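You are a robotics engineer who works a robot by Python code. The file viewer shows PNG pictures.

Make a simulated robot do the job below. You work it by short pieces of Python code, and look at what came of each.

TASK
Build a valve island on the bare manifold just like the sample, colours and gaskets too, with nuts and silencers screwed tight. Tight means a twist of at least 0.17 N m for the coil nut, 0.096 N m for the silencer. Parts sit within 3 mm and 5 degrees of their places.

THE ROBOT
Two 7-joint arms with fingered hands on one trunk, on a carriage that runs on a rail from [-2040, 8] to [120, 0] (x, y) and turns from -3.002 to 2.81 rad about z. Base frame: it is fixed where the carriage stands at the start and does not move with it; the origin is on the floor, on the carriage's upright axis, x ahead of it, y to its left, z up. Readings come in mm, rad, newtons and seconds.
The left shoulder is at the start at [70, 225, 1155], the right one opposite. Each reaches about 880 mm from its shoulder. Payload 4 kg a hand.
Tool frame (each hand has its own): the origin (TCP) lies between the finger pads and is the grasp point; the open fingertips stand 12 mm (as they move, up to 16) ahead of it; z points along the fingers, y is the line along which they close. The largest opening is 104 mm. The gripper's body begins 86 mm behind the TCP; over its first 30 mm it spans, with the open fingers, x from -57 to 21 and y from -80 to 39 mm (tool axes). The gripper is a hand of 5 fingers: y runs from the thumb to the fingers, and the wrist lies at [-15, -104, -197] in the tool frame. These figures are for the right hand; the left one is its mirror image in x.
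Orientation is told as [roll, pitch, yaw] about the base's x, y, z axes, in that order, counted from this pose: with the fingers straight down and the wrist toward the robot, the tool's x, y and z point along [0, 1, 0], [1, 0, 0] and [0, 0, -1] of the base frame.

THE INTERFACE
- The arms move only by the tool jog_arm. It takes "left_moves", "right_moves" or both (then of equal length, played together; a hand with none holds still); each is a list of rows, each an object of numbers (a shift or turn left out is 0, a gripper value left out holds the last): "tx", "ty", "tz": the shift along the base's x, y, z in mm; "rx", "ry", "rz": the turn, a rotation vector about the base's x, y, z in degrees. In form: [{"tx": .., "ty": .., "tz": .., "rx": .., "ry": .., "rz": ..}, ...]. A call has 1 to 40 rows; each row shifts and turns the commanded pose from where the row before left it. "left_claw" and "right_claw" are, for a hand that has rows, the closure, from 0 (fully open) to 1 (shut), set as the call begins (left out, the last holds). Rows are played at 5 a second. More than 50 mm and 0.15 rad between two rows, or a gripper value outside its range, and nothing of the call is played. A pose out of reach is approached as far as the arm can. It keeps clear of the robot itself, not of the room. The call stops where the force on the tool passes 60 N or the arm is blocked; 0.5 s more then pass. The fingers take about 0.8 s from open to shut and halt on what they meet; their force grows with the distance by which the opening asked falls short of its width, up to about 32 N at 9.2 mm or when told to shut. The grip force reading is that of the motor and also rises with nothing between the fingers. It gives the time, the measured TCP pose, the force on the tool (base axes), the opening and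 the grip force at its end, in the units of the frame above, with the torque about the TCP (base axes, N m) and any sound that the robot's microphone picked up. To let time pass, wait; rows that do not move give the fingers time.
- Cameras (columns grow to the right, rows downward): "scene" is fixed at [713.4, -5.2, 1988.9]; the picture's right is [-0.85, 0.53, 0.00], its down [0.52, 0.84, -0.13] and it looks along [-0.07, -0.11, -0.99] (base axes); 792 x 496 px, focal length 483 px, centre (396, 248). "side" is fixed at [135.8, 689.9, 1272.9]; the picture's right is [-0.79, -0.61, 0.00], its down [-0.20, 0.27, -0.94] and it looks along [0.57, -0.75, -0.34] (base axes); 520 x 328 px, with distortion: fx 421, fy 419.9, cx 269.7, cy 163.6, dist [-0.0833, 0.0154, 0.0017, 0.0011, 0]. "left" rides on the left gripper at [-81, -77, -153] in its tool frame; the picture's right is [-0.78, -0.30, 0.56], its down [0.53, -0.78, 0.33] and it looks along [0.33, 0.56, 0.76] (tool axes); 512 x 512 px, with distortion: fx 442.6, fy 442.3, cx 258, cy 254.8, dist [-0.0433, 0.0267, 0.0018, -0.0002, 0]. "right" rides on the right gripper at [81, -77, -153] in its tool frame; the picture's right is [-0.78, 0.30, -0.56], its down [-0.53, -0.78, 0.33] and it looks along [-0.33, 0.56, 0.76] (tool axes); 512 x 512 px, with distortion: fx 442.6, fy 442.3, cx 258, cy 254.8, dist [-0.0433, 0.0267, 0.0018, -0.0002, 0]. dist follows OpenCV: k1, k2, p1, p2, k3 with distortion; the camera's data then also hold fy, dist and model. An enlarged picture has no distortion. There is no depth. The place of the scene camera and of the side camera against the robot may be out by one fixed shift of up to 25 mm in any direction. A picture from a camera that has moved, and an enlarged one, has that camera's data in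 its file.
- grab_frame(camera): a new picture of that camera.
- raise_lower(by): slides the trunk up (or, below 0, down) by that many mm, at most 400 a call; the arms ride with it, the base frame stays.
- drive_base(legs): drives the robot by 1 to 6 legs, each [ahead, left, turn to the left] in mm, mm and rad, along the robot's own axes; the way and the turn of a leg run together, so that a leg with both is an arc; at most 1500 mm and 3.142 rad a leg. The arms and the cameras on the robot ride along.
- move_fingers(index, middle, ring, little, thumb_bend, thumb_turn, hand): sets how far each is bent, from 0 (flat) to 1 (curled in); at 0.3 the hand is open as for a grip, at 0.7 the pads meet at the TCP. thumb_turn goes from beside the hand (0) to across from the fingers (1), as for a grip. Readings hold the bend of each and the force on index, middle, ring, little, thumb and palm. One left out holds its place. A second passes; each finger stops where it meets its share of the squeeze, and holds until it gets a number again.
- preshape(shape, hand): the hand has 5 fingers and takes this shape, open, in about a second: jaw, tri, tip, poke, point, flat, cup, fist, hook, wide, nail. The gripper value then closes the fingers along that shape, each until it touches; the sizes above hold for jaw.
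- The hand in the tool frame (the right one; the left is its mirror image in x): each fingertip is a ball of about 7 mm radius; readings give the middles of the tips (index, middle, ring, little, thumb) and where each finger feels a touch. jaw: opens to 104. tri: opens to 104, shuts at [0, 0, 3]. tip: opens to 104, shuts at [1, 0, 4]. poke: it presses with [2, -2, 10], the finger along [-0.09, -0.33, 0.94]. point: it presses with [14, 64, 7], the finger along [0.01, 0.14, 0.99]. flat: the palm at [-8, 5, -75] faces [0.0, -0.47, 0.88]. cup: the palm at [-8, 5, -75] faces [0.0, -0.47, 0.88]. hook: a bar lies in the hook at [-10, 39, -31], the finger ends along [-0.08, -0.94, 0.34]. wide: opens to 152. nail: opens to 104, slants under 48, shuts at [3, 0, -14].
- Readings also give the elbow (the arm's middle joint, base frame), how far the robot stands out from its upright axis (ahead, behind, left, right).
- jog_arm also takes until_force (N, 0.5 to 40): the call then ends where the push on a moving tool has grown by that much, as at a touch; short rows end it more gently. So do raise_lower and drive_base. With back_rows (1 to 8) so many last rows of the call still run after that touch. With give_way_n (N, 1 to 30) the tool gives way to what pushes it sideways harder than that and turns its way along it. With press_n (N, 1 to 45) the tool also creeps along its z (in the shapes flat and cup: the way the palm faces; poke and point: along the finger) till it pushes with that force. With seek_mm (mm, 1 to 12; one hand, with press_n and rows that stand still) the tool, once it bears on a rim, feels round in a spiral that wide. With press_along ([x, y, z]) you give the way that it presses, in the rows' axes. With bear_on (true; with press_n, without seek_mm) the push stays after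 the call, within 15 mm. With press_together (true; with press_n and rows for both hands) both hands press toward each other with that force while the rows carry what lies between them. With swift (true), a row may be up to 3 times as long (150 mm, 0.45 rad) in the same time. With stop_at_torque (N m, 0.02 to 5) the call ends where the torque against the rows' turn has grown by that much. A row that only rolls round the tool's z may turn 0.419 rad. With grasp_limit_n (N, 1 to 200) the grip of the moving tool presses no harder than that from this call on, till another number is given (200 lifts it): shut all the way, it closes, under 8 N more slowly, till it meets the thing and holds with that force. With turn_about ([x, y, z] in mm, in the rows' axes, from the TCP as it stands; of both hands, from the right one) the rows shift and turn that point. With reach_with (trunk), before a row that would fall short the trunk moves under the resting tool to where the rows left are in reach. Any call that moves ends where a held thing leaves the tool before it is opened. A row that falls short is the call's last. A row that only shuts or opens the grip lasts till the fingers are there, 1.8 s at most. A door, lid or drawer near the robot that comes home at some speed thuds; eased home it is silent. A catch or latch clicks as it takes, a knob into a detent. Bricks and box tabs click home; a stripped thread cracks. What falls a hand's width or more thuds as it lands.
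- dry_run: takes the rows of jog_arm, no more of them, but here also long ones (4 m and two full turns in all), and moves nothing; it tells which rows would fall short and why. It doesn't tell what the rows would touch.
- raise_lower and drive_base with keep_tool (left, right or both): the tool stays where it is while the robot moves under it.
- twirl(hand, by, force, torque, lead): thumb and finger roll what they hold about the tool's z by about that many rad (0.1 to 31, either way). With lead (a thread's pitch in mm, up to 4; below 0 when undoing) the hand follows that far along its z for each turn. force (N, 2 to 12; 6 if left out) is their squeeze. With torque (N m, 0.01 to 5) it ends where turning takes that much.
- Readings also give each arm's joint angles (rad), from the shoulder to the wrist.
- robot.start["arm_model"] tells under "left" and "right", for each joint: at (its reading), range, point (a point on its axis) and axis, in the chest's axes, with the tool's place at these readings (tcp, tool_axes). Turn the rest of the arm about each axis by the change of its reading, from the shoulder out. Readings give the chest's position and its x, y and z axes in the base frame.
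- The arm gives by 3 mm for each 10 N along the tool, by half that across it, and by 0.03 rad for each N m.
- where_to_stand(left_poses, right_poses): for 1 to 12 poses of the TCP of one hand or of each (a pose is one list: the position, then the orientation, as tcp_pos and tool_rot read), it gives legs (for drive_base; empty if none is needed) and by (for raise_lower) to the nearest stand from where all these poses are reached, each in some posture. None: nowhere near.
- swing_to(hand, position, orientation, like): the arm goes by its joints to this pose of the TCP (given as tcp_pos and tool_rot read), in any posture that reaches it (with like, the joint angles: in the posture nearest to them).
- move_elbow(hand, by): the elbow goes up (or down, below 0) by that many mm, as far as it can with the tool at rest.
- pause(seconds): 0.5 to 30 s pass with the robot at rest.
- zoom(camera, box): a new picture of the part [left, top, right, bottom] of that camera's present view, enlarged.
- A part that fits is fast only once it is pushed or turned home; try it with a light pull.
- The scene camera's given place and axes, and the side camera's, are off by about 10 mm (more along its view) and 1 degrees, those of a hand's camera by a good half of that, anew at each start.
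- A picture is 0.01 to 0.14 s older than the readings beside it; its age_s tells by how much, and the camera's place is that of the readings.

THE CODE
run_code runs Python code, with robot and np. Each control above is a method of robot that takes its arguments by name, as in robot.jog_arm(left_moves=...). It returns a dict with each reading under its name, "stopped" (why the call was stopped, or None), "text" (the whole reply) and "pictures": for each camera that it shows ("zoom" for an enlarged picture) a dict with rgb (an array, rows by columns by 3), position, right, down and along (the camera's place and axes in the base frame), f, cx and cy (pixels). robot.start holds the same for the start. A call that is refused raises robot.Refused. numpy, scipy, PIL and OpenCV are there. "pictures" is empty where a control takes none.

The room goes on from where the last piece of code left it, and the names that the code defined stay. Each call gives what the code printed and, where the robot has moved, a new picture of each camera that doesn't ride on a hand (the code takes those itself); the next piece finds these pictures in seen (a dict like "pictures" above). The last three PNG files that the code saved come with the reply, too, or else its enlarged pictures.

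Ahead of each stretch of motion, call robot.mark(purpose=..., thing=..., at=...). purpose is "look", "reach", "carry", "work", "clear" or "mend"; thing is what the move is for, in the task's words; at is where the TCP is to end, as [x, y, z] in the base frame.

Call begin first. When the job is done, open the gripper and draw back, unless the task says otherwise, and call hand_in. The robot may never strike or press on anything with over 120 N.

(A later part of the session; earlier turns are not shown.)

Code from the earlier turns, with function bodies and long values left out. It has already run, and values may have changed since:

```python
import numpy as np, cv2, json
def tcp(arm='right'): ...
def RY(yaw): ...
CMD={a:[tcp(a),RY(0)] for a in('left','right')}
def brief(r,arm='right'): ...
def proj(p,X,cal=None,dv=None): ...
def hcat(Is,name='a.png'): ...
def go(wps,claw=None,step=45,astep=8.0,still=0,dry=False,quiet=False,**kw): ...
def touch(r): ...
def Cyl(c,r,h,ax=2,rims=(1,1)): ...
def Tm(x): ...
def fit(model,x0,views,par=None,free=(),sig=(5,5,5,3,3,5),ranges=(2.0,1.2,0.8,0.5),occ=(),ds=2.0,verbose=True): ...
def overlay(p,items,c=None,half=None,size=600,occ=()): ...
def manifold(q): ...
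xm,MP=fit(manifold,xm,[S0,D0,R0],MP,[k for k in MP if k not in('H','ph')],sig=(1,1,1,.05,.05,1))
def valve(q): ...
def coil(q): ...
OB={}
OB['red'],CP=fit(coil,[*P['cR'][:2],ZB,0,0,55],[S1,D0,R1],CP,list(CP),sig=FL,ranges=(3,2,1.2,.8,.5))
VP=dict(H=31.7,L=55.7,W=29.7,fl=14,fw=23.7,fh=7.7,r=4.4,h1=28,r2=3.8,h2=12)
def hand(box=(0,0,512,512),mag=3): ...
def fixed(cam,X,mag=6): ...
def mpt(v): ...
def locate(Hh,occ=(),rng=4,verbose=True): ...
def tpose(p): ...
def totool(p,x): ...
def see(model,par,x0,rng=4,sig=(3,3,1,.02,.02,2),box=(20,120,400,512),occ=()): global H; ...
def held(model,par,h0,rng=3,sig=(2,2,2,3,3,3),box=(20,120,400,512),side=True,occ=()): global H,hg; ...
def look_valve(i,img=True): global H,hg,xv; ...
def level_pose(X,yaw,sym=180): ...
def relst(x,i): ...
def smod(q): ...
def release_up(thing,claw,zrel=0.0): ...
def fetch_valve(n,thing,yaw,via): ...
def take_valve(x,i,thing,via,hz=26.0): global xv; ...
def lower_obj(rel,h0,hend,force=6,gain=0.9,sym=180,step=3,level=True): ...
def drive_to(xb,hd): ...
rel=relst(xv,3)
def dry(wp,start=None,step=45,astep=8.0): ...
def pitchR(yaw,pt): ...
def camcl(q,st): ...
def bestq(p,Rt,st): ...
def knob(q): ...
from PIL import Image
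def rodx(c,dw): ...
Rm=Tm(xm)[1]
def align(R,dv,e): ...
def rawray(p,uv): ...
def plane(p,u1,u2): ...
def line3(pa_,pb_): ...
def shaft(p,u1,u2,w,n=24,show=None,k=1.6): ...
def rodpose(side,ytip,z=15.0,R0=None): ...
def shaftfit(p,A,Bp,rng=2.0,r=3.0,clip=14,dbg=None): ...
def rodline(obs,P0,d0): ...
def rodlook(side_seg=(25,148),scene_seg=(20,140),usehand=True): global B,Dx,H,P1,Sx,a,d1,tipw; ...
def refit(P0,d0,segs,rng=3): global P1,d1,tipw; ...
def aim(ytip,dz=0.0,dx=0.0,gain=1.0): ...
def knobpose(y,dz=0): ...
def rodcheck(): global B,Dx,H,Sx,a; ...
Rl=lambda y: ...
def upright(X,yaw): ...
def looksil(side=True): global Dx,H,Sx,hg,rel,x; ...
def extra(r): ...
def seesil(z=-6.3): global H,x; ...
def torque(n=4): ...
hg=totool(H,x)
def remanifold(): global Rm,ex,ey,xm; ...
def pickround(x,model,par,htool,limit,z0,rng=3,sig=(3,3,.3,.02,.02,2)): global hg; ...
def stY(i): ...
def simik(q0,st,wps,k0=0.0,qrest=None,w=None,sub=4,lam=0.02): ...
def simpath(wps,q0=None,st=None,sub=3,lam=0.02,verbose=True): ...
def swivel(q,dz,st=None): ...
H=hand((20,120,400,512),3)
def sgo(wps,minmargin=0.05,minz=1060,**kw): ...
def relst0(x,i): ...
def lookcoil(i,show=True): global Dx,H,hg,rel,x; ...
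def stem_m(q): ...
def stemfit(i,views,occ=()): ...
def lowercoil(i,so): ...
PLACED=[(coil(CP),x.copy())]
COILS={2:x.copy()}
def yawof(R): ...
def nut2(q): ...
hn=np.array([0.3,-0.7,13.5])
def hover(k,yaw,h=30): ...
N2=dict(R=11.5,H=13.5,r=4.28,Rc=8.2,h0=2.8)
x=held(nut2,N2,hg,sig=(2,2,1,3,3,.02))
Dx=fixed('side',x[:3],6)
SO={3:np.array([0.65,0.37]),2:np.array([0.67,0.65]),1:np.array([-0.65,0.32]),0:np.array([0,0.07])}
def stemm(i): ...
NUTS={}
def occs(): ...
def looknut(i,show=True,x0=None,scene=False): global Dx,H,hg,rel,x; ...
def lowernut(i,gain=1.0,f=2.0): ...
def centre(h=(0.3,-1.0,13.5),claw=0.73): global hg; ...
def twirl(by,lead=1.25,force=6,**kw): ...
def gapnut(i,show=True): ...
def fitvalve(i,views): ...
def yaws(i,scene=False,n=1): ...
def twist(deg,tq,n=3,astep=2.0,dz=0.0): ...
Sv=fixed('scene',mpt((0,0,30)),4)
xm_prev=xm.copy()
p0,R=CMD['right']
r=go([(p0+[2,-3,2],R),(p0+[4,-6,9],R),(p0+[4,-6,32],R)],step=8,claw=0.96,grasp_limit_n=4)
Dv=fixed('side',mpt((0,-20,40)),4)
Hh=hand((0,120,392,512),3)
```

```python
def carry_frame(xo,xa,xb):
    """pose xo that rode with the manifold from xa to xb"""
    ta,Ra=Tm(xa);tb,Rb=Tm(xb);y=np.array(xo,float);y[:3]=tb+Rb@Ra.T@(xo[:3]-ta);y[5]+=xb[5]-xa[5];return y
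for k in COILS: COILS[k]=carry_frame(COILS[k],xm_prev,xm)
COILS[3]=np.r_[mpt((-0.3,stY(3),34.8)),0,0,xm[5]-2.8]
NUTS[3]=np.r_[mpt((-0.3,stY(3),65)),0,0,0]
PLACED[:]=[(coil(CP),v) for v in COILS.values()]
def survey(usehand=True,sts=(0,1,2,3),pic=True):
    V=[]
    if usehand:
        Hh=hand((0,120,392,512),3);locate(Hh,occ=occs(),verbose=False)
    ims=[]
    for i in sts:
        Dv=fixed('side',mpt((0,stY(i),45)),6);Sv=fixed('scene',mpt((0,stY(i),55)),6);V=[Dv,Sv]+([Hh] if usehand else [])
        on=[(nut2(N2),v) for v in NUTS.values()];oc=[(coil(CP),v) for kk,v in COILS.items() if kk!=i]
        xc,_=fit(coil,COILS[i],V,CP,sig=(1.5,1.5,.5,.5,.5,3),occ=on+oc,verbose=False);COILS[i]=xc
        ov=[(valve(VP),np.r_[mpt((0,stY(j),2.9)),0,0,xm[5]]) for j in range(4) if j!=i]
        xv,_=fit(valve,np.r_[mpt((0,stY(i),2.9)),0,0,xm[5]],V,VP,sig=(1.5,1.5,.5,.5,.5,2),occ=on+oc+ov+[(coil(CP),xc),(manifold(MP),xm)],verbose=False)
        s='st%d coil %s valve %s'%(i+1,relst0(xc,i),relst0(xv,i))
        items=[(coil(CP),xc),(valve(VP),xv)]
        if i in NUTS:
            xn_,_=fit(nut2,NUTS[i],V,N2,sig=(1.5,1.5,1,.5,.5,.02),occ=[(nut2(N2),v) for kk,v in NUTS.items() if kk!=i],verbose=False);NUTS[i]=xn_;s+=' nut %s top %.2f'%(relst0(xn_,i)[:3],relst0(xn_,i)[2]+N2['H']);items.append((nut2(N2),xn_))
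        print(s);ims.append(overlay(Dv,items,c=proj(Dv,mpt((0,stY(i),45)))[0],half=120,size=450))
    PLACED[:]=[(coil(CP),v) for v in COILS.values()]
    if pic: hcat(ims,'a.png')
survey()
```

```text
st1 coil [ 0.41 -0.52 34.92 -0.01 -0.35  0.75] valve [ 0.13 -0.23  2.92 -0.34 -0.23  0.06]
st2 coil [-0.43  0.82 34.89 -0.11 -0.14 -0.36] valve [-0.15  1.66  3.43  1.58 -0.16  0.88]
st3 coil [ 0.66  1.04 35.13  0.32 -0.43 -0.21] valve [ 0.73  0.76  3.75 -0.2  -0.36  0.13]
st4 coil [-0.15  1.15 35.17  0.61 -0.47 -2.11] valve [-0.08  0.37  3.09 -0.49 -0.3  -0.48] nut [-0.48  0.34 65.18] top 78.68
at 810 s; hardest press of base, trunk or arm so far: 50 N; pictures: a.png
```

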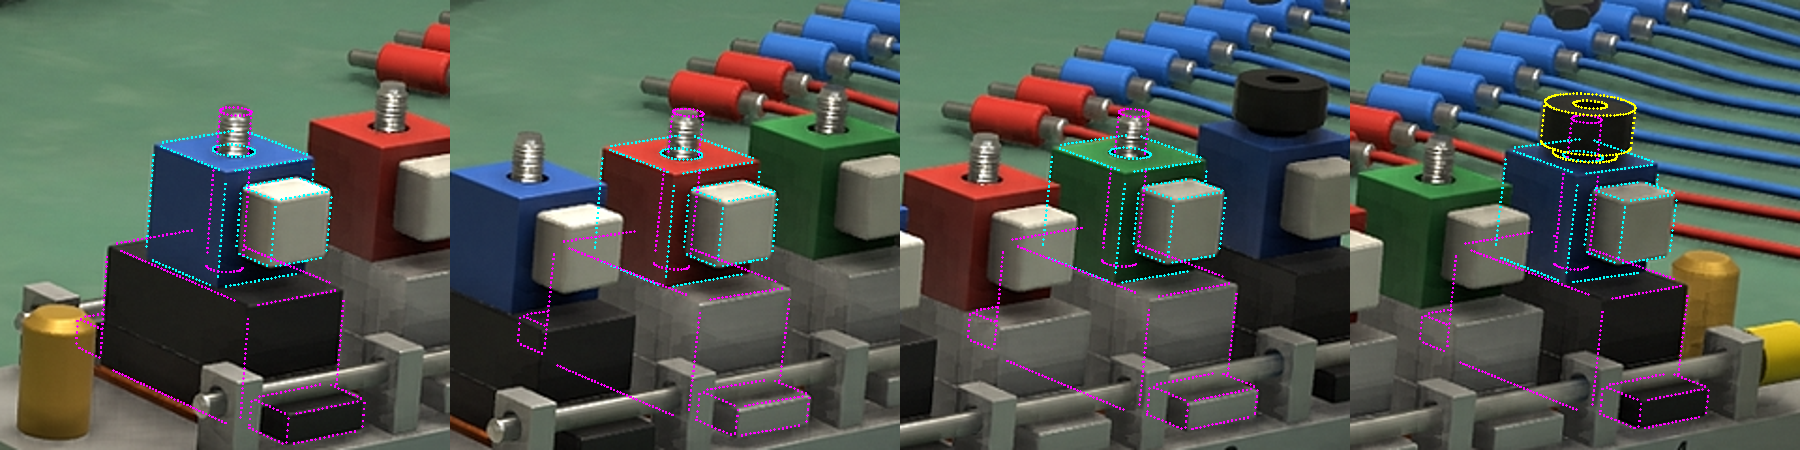

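```python
p0,R0=CMD['right']
pn,Rn_=hover('nutV',58)
wps=[(p0+[15,25,15],RY(-62)),(np.array([690,-290,1020.]),RY(0)),(np.array([775,-110,960.]),RY(48)),(pn,Rn_)]
m,q1,E=simpath(wps)
ps=mpt((0,stY(2),83+13.5))
wp2=[(pn-[0,0,30],Rn_),(pn+[0,0,20],Rn_),(np.array([720,-230,1005.]),RY(52)),(ps+[25,20,15],RY(45)),(ps,RY(45)),(ps-[0,0,18],RY(45))]
m,q2,E=simpath(wp2,q1)
pm,Rm_=hover('nutM',110)
m,q3,E=simpath([(ps+[0,0,20],RY(45)),(np.array([590,-200,1010.]),RY(75)),(pm+[0,-20,40],RY(105)),(pm,Rm_),(pm-[0,0,30],Rm_)],q2)
ps=mpt((0,stY(1),83+13.5))
m,q4,E=simpath([(pm+[0,0,20],Rm_),(np.array([600,-180,1005.]),RY(75)),(ps+[0,25,15],RY(48)),(ps,RY(45)),(ps-[0,0,18],RY(45))],q3)
pe,Re_=hover('nutE',125)
m,q5,E=simpath([(ps+[0,0,20],RY(45)),(np.array([570,-240,1000.]),RY(90)),(pe+[5,-10,30],RY(120)),(pe,Re_),(pe-[0,0,30],Re_)],q4)
ps=mpt((0,stY(0),83+13.5))
m,q6,E=simpath([(pe+[0,0,20],Re_),(np.array([580,-230,1000.]),RY(85)),(ps+[-10,15,12],RY(50)),(ps,RY(45)),(ps-[0,0,18],RY(45))],q5)
```

```text
margin 0.23 (j6 row 1/18) end [ 1.23  1.06 -1.21  1.6   1.52 -1.   -0.19] elbow end [ 526. -397. 1090.] z min 1089 max 1182 cam 109.0 err 0.0
margin 0.43 (j2 row 14/15) end [ 1.34  2.13 -1.4   1.95  2.1  -0.99 -0.75] elbow end [ 217. -522. 1185.] z min 1080 max 1186 cam 104.0 err 0.0
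margin 0.31 (j4 row 8/13) end [ 1.16  1.05 -1.28  2.04  1.76 -1.08 -0.71] elbow end [ 524. -396. 1075.] z min 1074 max 1188 cam 102.0 err 0.0
margin 0.33 (j4 row 6/13) end [ 1.28  2.05 -1.34  2.02  2.02 -0.92 -0.58] elbow end [ 246. -525. 1188.] z min 1083 max 1188 cam 108.0 err 0.0
margin 0.33 (j4 row 11/13) end [ 1.19  1.54 -1.41  2.17  2.08 -1.21 -1.37] elbow end [ 408. -496. 1136.] z min 1136 max 1188 cam 81.0 err 0.0
margin 0.33 (j4 row 2/14) end [ 1.27  1.94 -1.29  2.06  1.89 -0.9  -0.39] elbow end [ 282. -525. 1181.] z min 1139 max 1181 cam 109.0 err 0.0
at 810 s; hardest press of base, trunk or arm so far: 50 N; pictures: none, as the robot has not moved
```

```python
def picknut(k,pre,yaw,limit=6):
    global x,hg,H
    pn,Rn_=hover(k,yaw)
    r=sgo(pre+[(pn,Rn_)],claw=0.62,astep=7.5,grasp_limit_n=200,quiet=True)
    if r is None or r['stopped']: return None
    x0=OB[k].copy();x0[3:]=0
    x=see(nut2,N2,x0,sig=(3,3,.02,.02,.02,.02))
    p0,R=CMD['right'];a,B=tpose(H);d=totool(H,x)[0]-hn;tg=p0+R@d-(p0-a)*[.5,.5,0]
    r=go([(np.r_[tg[:2],p0[2]-8],None),(tg,None)],step=10,until_force=6,quiet=True)
    if r['stopped']: brief(r);return None
    x=see(nut2,N2,x0,rng=3,sig=(3,3,.01,.02,.02,.02));d=totool(H,x)[0]-hn;p0,R=CMD['right']
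    if np.abs(d[:2]).max()>1.2: r=go([(p0+R@[d[0],d[1],0],None)],quiet=True)
    r=go([],still=3,claw=1.0,grasp_limit_n=limit);touch(r)
    hg=(hn.copy(),totool(H,x)[1]);x=held(nut2,N2,hg,sig=(2,2,.05,1,1,.02))
    hcat([overlay(H,[(nut2(N2),x)],c=proj(H,x[:3]+[0,0,10])[0],half=300,size=700)],'a.png')
    return r
robot.mark(purpose="reach",thing="coil nut for station 3",at=list(map(float,pn-[0,0,30])))
r=picknut('nutV',wps[:-1],58,limit=8)
```

```text
margin 0.23 (j6 row 1/18) end [ 1.23  1.06 -1.21  1.6   1.52 -1.   -0.19] elbow end [ 526. -397. 1090.] z min 1089 max 1182 cam 109.0 err 0.0
   elbow [527.7, -398.1, 1089.8] dq 0.01
seen [792.46 -75.65 867.48   0.     0.    -0.  ] vs [-0.45 -2.2  -0.    0.    0.   -0.  ] in tool [-2.25 -3.56 42.62]
seen [793.16 -73.27 867.48  -0.     0.    -0.  ] vs [ 0.25  0.18 -0.   -0.    0.   -0.  ] in tool [-0.04  1.33 14.04]
t 818.3 stop: None | pos [795.0, -73.1, 881.9] rot [0.06, -0.17, 58.1] F [0.1, -0.1, -0.4] T [-0.03, -0.01, 0.01] w 19.5 g 8.4 ff [8.0, 0.0, 0.1, 0.0, 8.0, 0.0] q [1.18, 1.05, -1.22, 1.58, 1.51, -0.94, -0.21]
    ["right joints allow a turn about the tool's z of: [3.316, -2.443]", 'hardest press of base, trunk or arm so far: 50 N', 'stops so far: 1']
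   tips [-0.2, 15.3, 4.5] [-7.4, -5.0, -56.3] [0.1, -17.2, 2.2] touch [[-0.4, 12.2, 5.1], None, None, None, [0.5, -11.7, 3.7]]
held [792.79 -72.7  868.56   0.48   1.34   0.04] in tool [ 0.11 -0.02 13.5 ]
at 818 s; hardest press of base, trunk or arm so far: 50 N; pictures: scene, side, a.png
```

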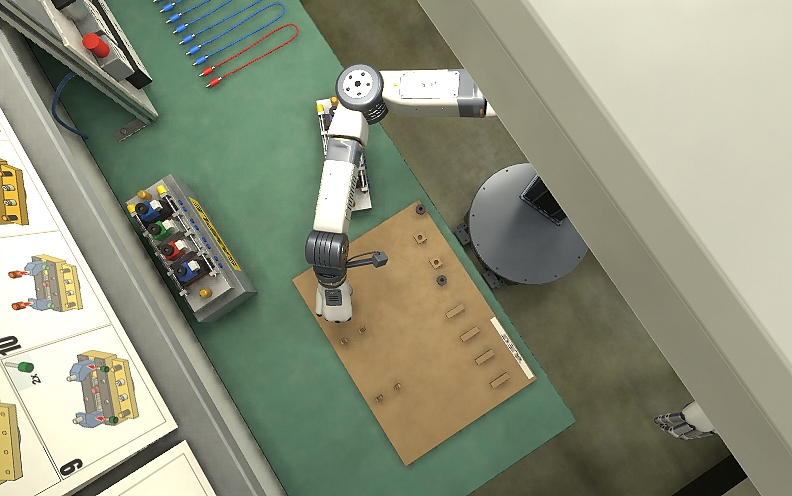

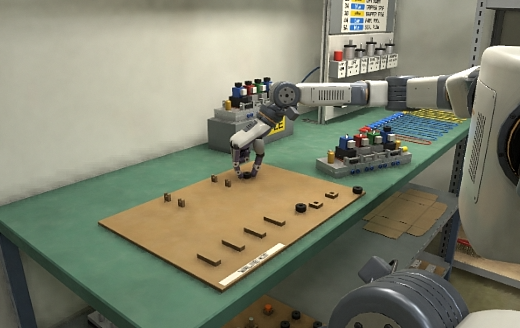

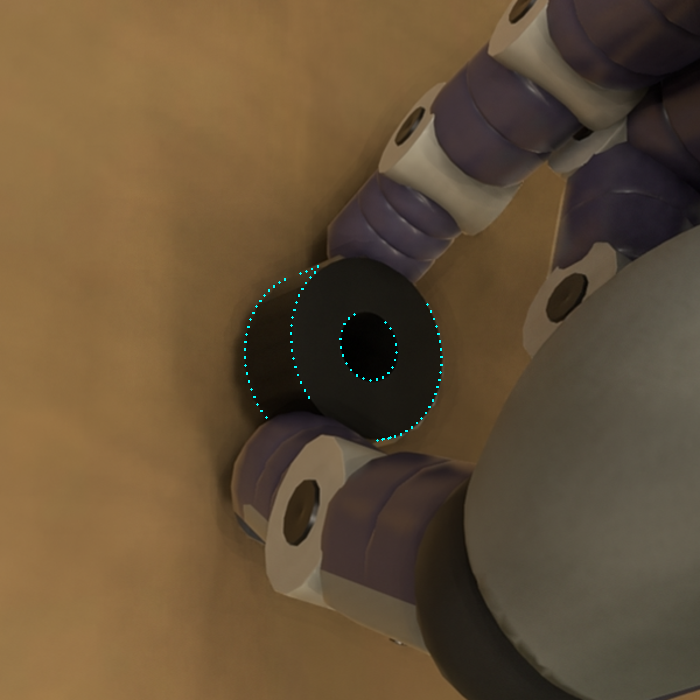

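```python
def carrynut(i,mid,yaw=45,app=(25,20,18)):
    global hg
    p0,R=CMD['right'];hg=(hg[0],R.T@np.eye(3))   # the nut stood upright when it was gripped
    pc_,Rc_=upright(mpt((SO[i][0],stY(i)+SO[i][1],82)),yaw)
    robot.mark(purpose="carry",thing="coil nut for station %d"%(i+1),at=list(map(float,pc_-[0,0,13])))
    r=sgo([(p0+[0,0,12],R),(p0+[0,0,45],R)]+mid+[(pc_+app,Rc_),(pc_+np.array(app)*[.12,.12,.5],Rc_),(pc_,Rc_)],step=38,astep=7)
    if r is None or r['stopped']: return None
    looknut(i);return r
def stemnow(i):
    oc=[(nut2(N2),x)]+[(coil(CP),COILS[i])]
    m=lambda q:[Cyl((0,0,64.5),3.85,9.5,rims=(0,0))]
    xs_,_=fit(m,np.r_[mpt((SO[i][0],stY(i)+SO[i][1],0)),0,0,0],[H,Dx],{},sig=(1,1,.02,.02,.02,.02),occ=oc,verbose=False);print('stem seen',relst0(xs_,i)[:2]);return relst0(xs_,i)[:2]
I=2
r=carrynut(I,[(np.array([720,-230,1005.]),RY(52))])
so=stemnow(I)
```

```text
margin 0.44 (j2 row 13/13) end [ 1.34  2.13 -1.34  1.94  2.11 -1.04 -0.73] elbow end [ 217. -522. 1185.] z min 1083 max 1185 cam 103.0 err 0.0
t 821.6 stop: None | pos [597.6, -401.7, 983.7] rot [-0.11, 0.0, 45.03] F [0.6, 0.6, -0.1] T [-0.02, 0.01, -0.02] w 19.5 g 7.6 ff [8.0, 0.0, 0.0, 0.0, 8.0, 0.0] q [1.33, 2.14, -1.34, 1.95, 2.12, -1.03, -0.74]
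    ["right joints allow a turn about the tool's z of: [4.014, -1.571]", 'hardest press of base, trunk or arm so far: 50 N', 'stops so far: 1']
   elbow [212.6, -523.6, 1187.3] dq 0.01
nut rel [-1.57 -0.55 81.98] stem [0.67 0.65] tilt [1.4 0.6] in tool [ 0.04 -0.29 13.08] shift [ 0.83 -0.32 -0.42]
stem seen [0.55 0.52]
at 822 s; hardest press of base, trunk or arm so far: 50 N; pictures: scene, side, a.png
```

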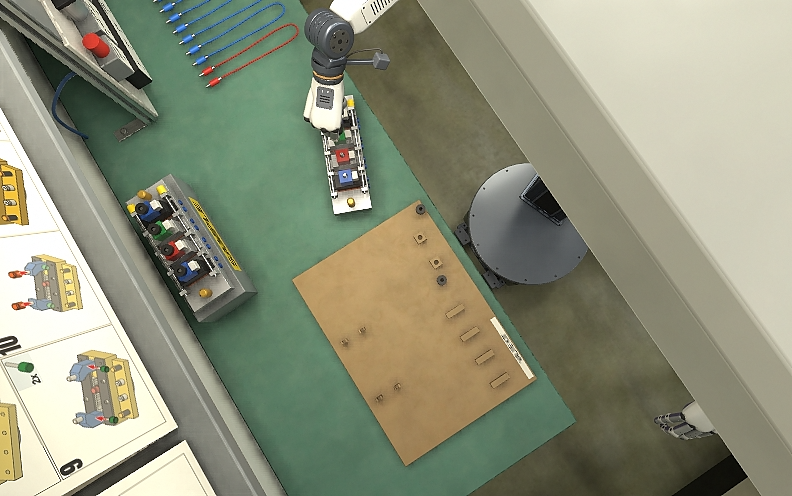

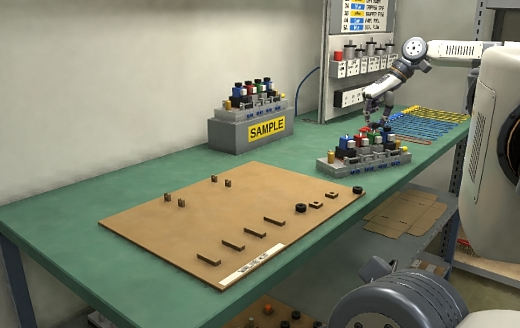

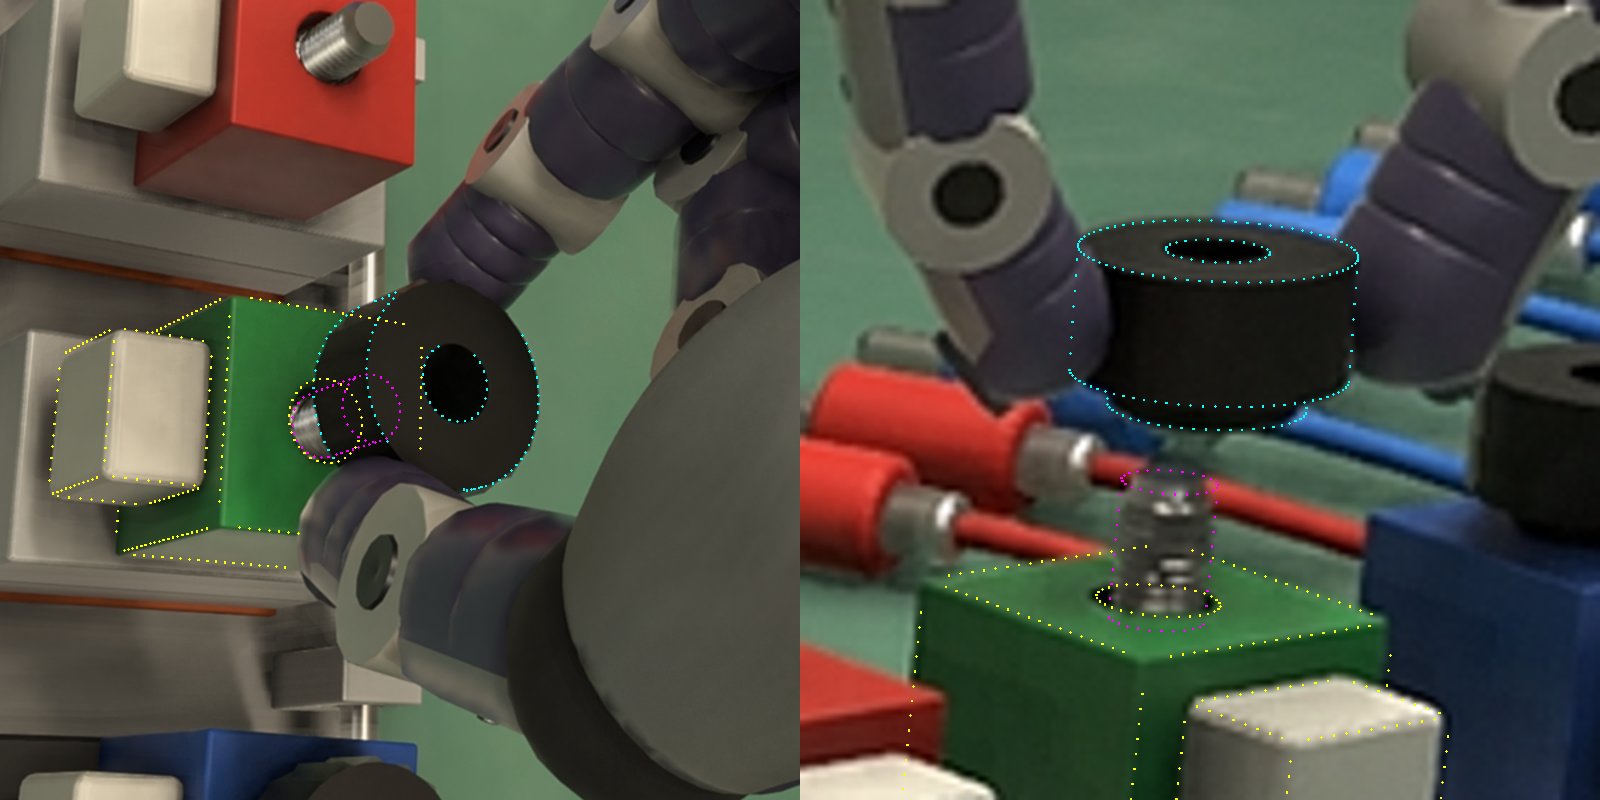

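```python
SO[I]=(SO[I]+so)/2
r=lowernut(I)
looknut(I,show=False);g=gapnut(I)
```

```text
t 823.9 stop: stopped in row 9 (right hand): the force on the tool changed by as much as was asked; the commanded pose now lies on the row's line, as far along as the tool got | pos [600.6, -399.7, 977.4] rot [-0.11, 0.11, 45.03] F [0.0, -0.6, 0.1] T [0.03, -0.04, -0.01] w 19.8 g 8.1 ff [8.3, 0.0, 0.0, 0.0, 8.3, 0.0] q [1.32, 2.12, -1.36, 1.94, 2.11, -1.01, -0.74]
    ["right joints allow a turn about the tool's z of: [4.014, -1.571]", 'hardest press of base, trunk or arm so far: 50 N', 'stops so far: 1', "stopped in row 9 (right hand): the force on the tool changed by as much as was asked; the commanded pose now lies on the row's line, as far along as the tool got"]
nut rel [ 1.1   2.62 76.04] stem [0.61 0.59] tilt [1.3 1.4] in tool [ 0.12 -0.41 12.46] shift [ 0.79  0.47 -1.88]
coil rel [ 0.82  0.72 35.05 -0.14 -0.32 -0.12] gap 11.43 nut top 89.54
at 824 s; hardest press of base, trunk or arm so far: 50 N; pictures: scene, side, a.png
```

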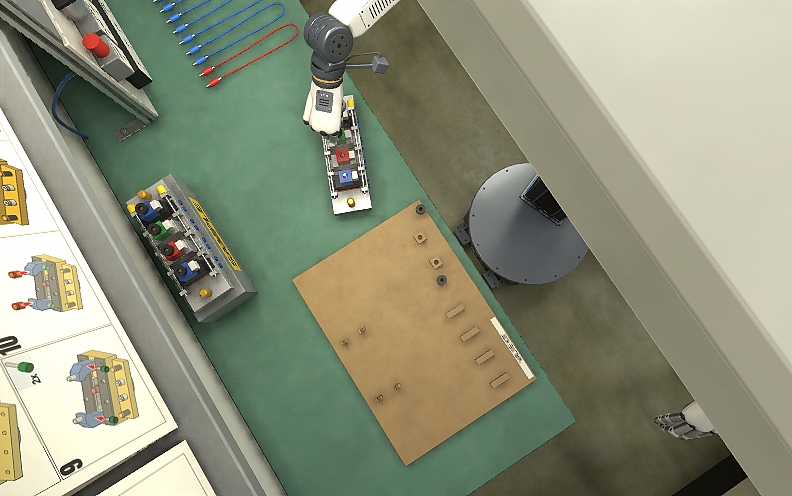

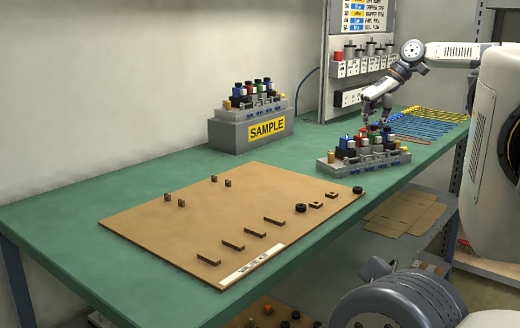

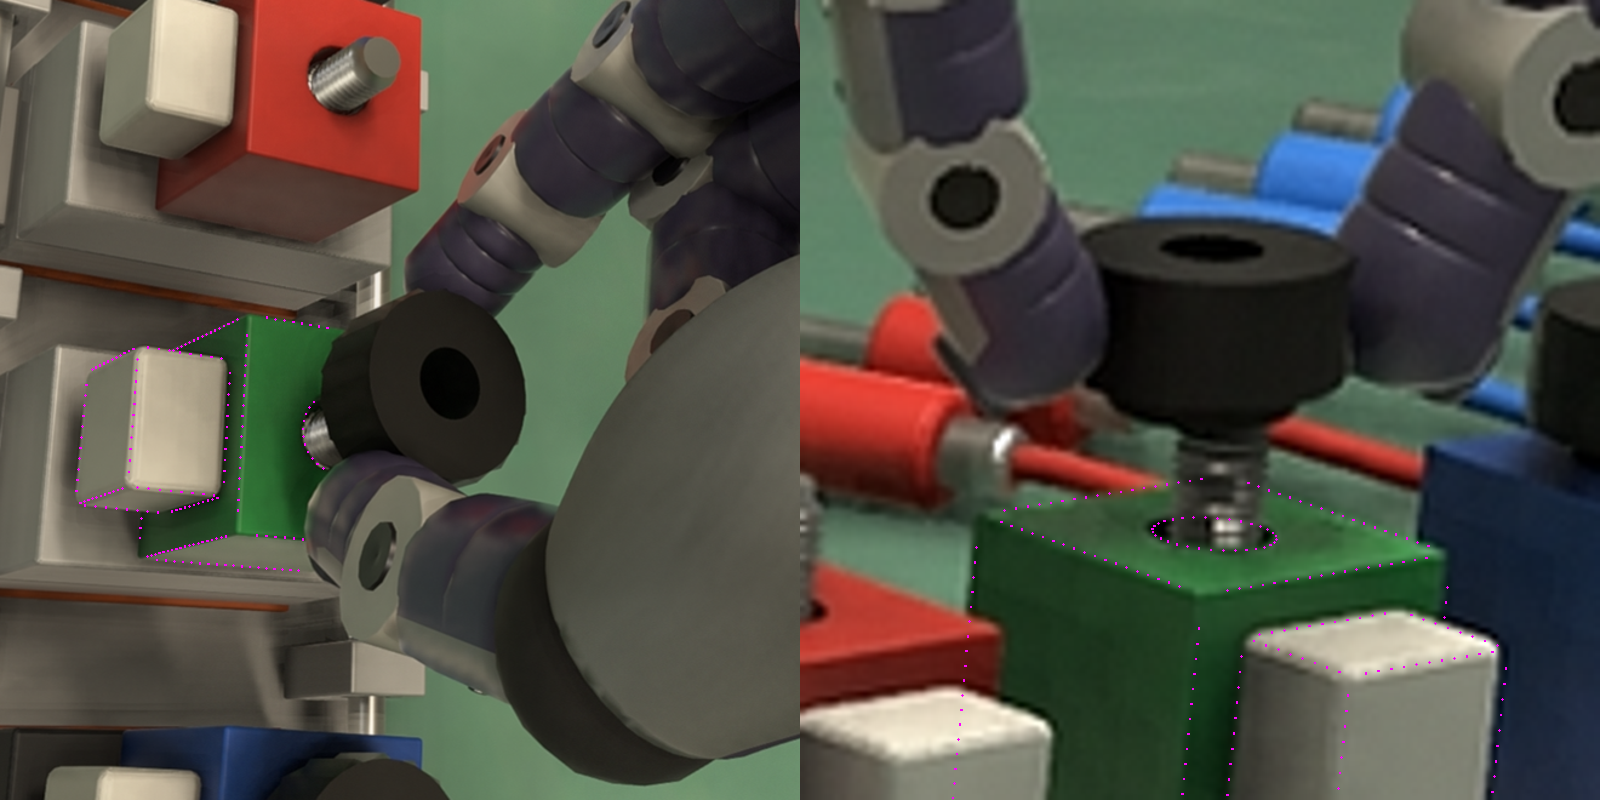

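```python
def relower(i,gain=0.8,f=2.5):
    p0,R=CMD['right'];c_=Rm@np.r_[(SO[i]-rel[:2])*gain,0]
    r=go([(p0+c_+[0,0,0.3],R,1),(p0+c_+[0,0,-(rel[2]-66)],R,1)],until_force=f,quiet=True);brief(r);return r
r=relower(I)
looknut(I,show=False);g=gapnut(I)
```

```text
t 827.1 stop: stopped in row 13 (right hand): the force on the tool changed by as much as was asked; the commanded pose now lies on the row's line, as far along as the tool got | pos [601.0, -403.1, 969.5] rot [-0.11, 0.0, 45.03] F [-0.3, -0.3, 2.0] T [-0.02, -0.04, -0.02] w 19.7 g 8.5 ff [8.1, 0.0, 0.0, 0.1, 8.5, 0.0] q [1.32, 2.13, -1.38, 1.94, 2.11, -1.0, -0.75]
nut rel [ 0.59  0.73 69.22] stem [0.61 0.59] tilt [1.1 0.2] in tool [ 0.55 -0.63 12.55] shift [ 0.81 -1.17 -0.74]
coil rel [ 1.04  0.71 35.18 -0.72 -0.31 -0.29] gap 4.49 nut top 82.72
at 827 s; hardest press of base, trunk or arm so far: 50 N; pictures: scene, side, a.png
```

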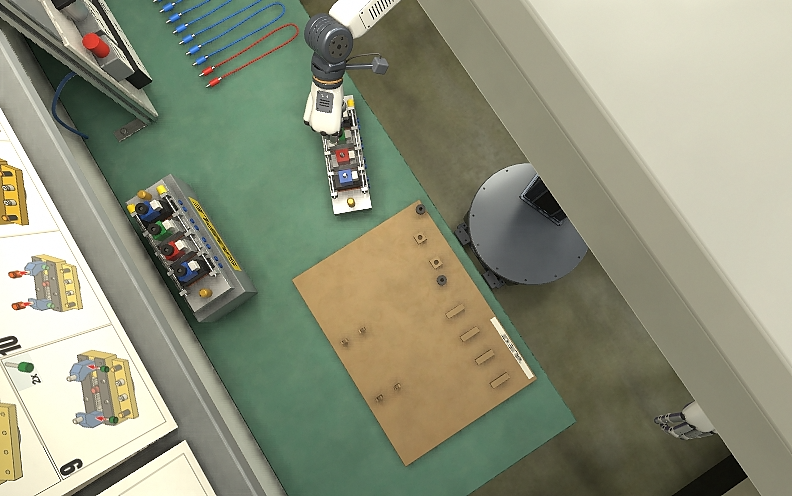

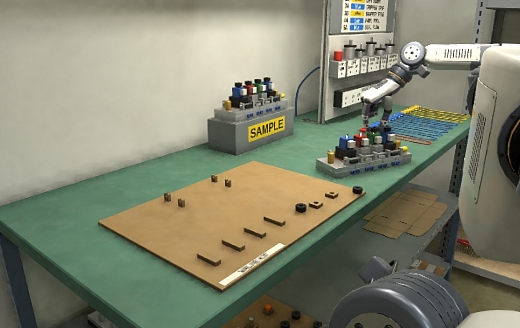

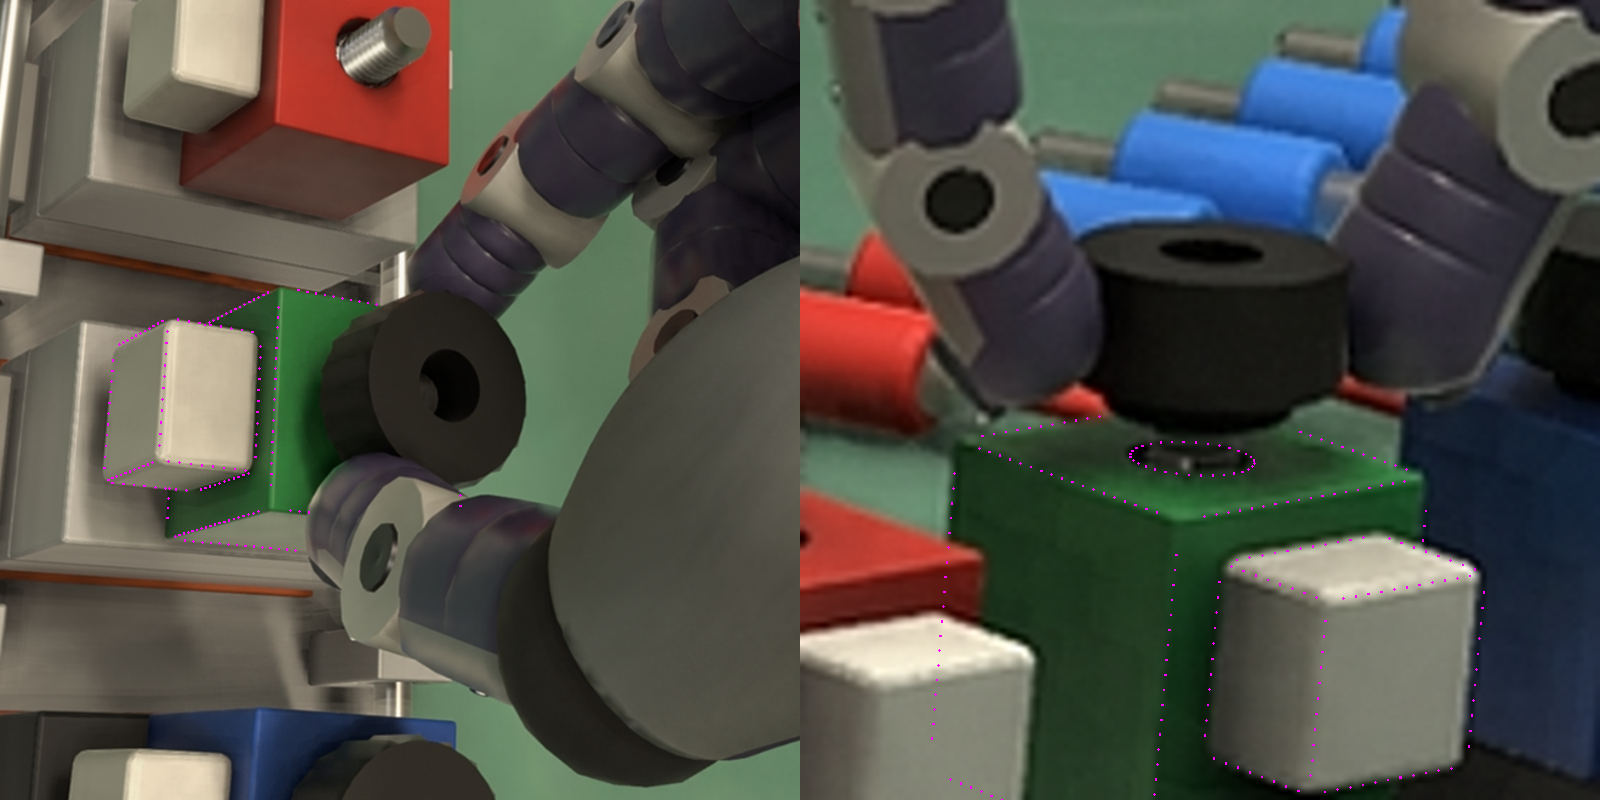

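```python
robot.mark(purpose="work",thing="coil nut on station 3",at=list(map(float,tcp()-[0,0,3])))
z_a=rel[2]
r=twirl(16.0,lead=1.0)
hg=(hg[0]+[0,0,0.9],hg[1])
looknut(I,show=False);print('nut sank',z_a-rel[2]);g=gapnut(I)
```

```text
t 870.9 stop: None | pos [600.0, -402.2, 967.9] rot [-0.11, 0.0, 45.03] F [-0.6, 0.0, -0.1] T [-0.01, 0.0, 0.01] w 28.3 g 0.0 ff [0.1, 0.0, 0.0, 0.0, 0.1, 0.0] q [1.32, 2.12, -1.39, 1.94, 2.1, -0.99, -0.76]
    ['hardest press of base, trunk or arm so far: 50 N', 'stops so far: 1', 'fingers rolled: 16.04', 'strokes: 22']
   sank 1.6
nut rel [-0.7  -0.16 65.65] stem [0.61 0.59] tilt [1.1 0.2] in tool [ 1.7  -2.1  12.54] shift [-0.45 -0.26  0.27]
nut sank 3.570257940212443
coil rel [-0.01  0.33 34.98 -0.36 -0.39 -1.67] gap 1.11 nut top 79.15
at 871 s; hardest press of base, trunk or arm so far: 50 N; pictures: scene, side, a.png
```

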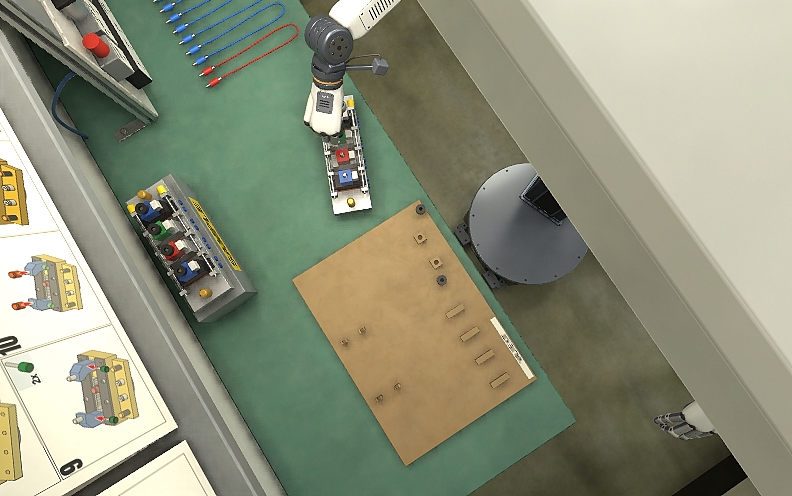

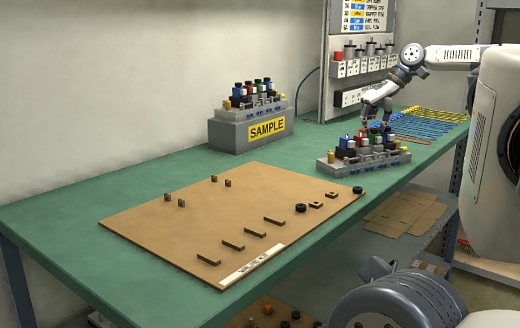

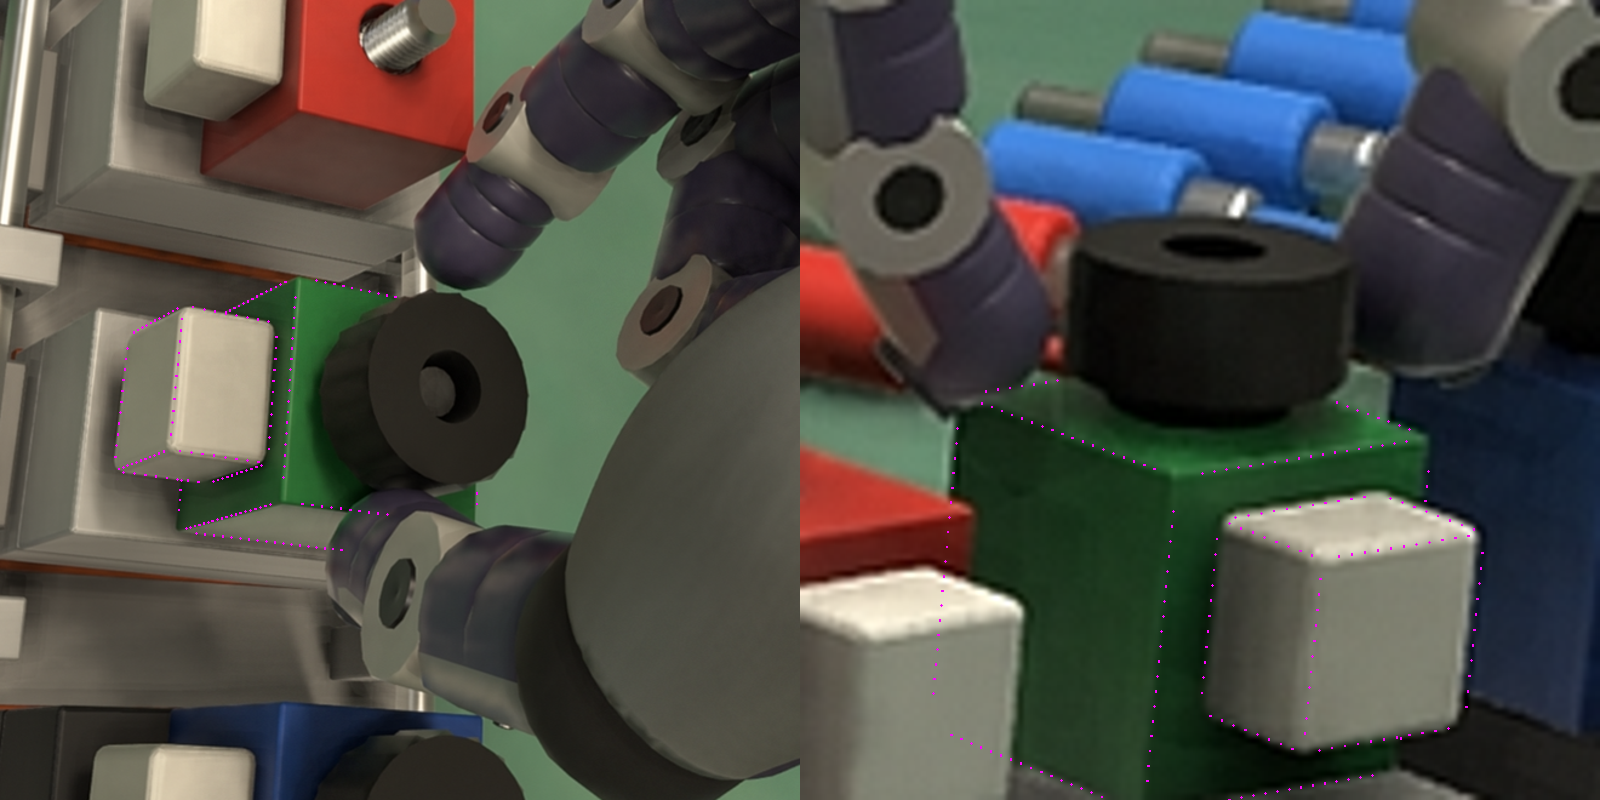

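```python
z_a=rel[2]
r=twirl(2.0,lead=0.5)
looknut(I,show=False);print('nut sank',z_a-rel[2]);g=gapnut(I);NUTS[I]=x.copy()
```

```text
t 881.7 stop: None | pos [599.9, -402.3, 967.9] rot [-0.11, 0.0, 45.03] F [-0.2, 0.5, 0.7] T [-0.04, 0.02, 0.02] w 25.4 g 0.0 ff [0.1, 0.0, 0.0, 0.0, 0.2, 0.0] q [1.32, 2.12, -1.39, 1.94, 2.1, -0.99, -0.76]
    ['hardest press of base, trunk or arm so far: 50 N', 'stops so far: 1', 'fingers rolled: 2.025', 'strokes: 4']
   sank 0.0
nut rel [-0.66 -0.13 65.28] stem [0.61 0.59] tilt [1.1 0.6] in tool [ 1.76 -1.96 12.93] shift [-0.36 -0.3   0.29]
nut sank 0.3717614514299612
coil rel [-0.05  0.41 34.9  -0.06 -0.17 -1.55] gap 0.82 nut top 78.78
at 882 s; hardest press of base, trunk or arm so far: 50 N; pictures: scene, side, a.png
```

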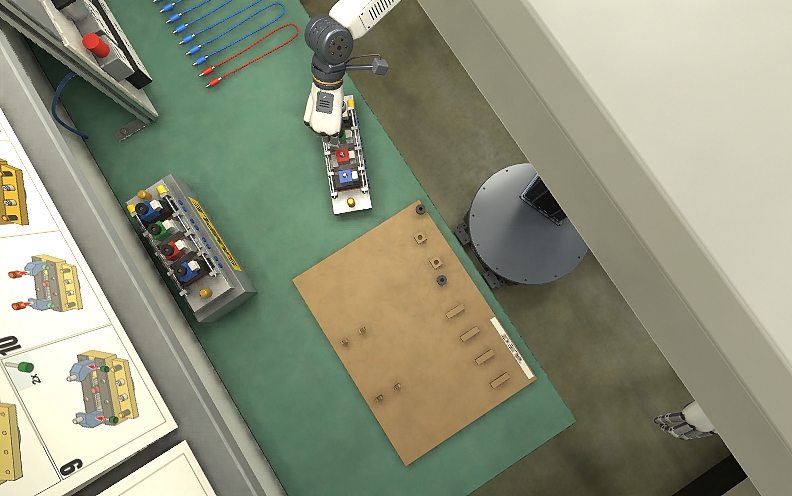

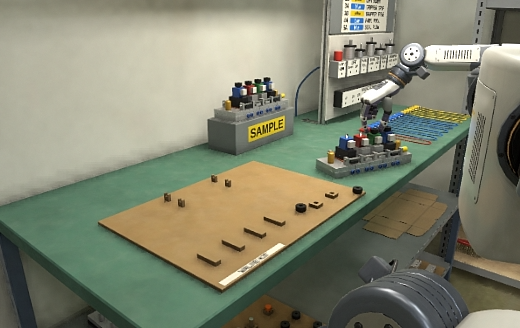

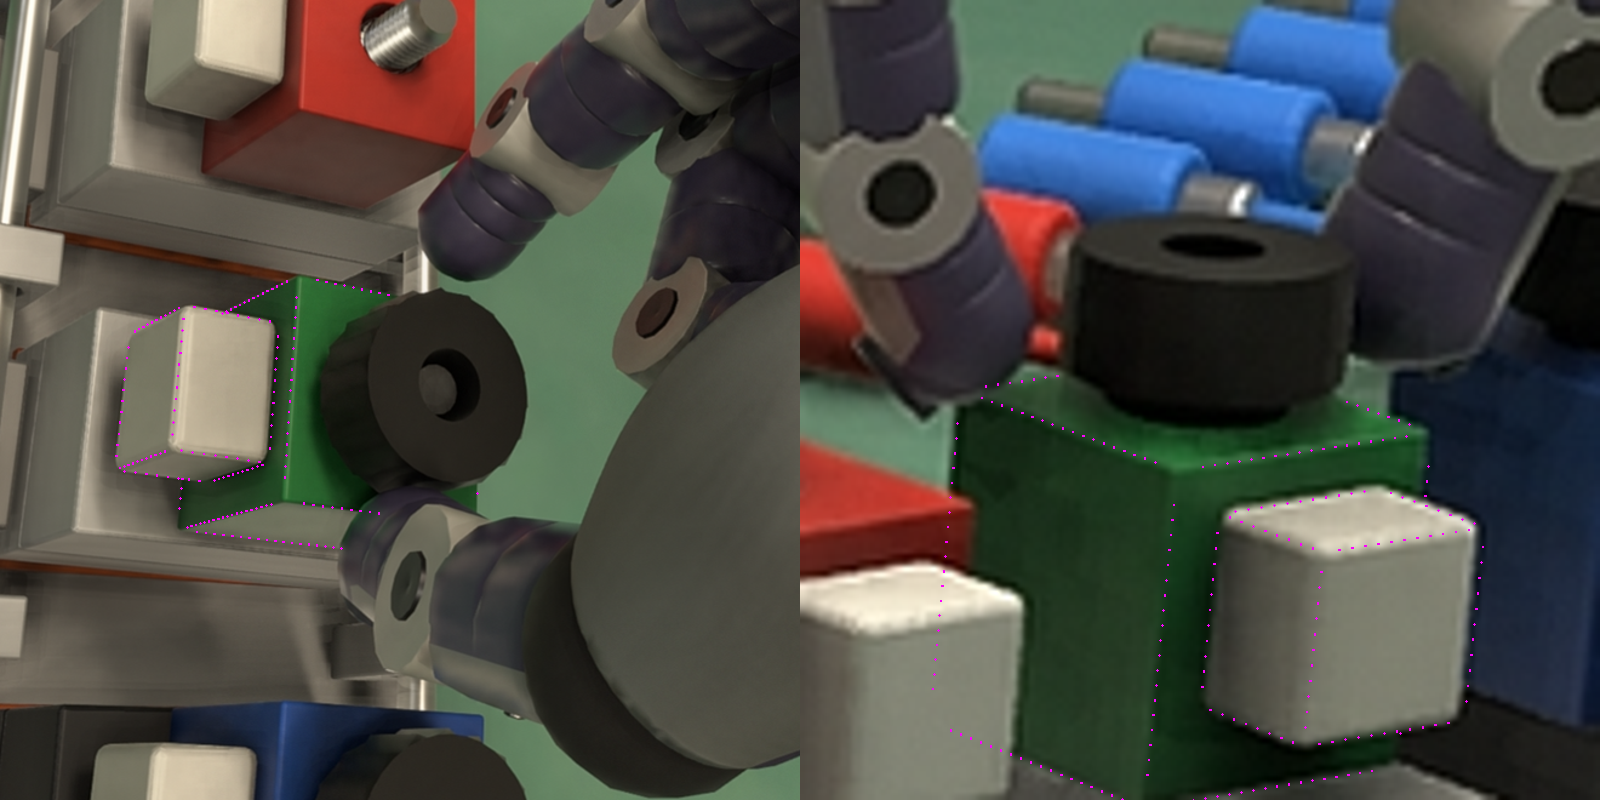

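```python
def leave(i,h=28,claw=0.68):
    p0,R=CMD['right']
    robot.mark(purpose="clear",thing="coil nut on station %d"%(i+1),at=list(map(float,p0+[0,0,h])))
    return go([(p0+[0,0,1],R),(p0+[0,0,h],R)],step=14,claw=claw,grasp_limit_n=200,quiet=True)
r=leave(I)
pm,Rm_=hover('nutM',110)
robot.mark(purpose="reach",thing="coil nut for station 2",at=list(map(float,pm-[0,0,30])))
p0,R=CMD['right']
r=picknut('nutM',[(p0+[0,25,16],RY(49)),(np.array([590,-200,1010.]),RY(75)),(pm+[0,-25,40],RY(105))],110,limit=8)
```

```text
margin 0.32 (j4 row 7/12) end [ 1.2   1.05 -1.23  2.05  1.8  -1.14 -0.68] elbow end [ 525. -395. 1081.] z min 1080 max 1187 cam 101.0 err 0.0
   elbow [525.6, -397.7, 1079.3] dq 0.01
seen [575.61  -1.11 867.6   -0.     0.    -0.  ] vs [-0.43 -1.43 -0.   -0.    0.   -0.  ] in tool [-1.31 -1.45 43.22]
seen [576.37  -1.53 867.6   -0.     0.    -0.  ] vs [ 0.33 -1.85 -0.   -0.    0.   -0.  ] in tool [ 0.67 -1.01 12.85]
t 889.1 stop: None | pos [577.2, -0.4, 880.5] rot [0.06, 0.0, 110.12] F [0.4, 0.4, -0.1] T [-0.02, 0.01, 0.0] w 17.2 g 8.0 ff [8.6, 0.0, 0.0, 0.0, 8.4, 0.1] q [1.13, 1.04, -1.25, 2.04, 1.75, -1.1, -0.71]
    ["right joints allow a turn about the tool's z of: [2.967, -2.793]", 'hardest press of base, trunk or arm so far: 50 N', 'stops so far: 1']
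   tips [1.3, 14.0, 4.5] [-9.0, -2.5, -56.4] [0.0, -19.0, 2.9] touch [[1.2, 9.1, 3.4], None, None, None, [-1.0, -14.3, 2.9]]
held [576.99  -1.98 866.99  -0.02   1.82   0.  ] in tool [ 0.26 -1.76 13.5 ]
at 889 s; hardest press of base, trunk or arm so far: 50 N; pictures: scene, side, a.png
```

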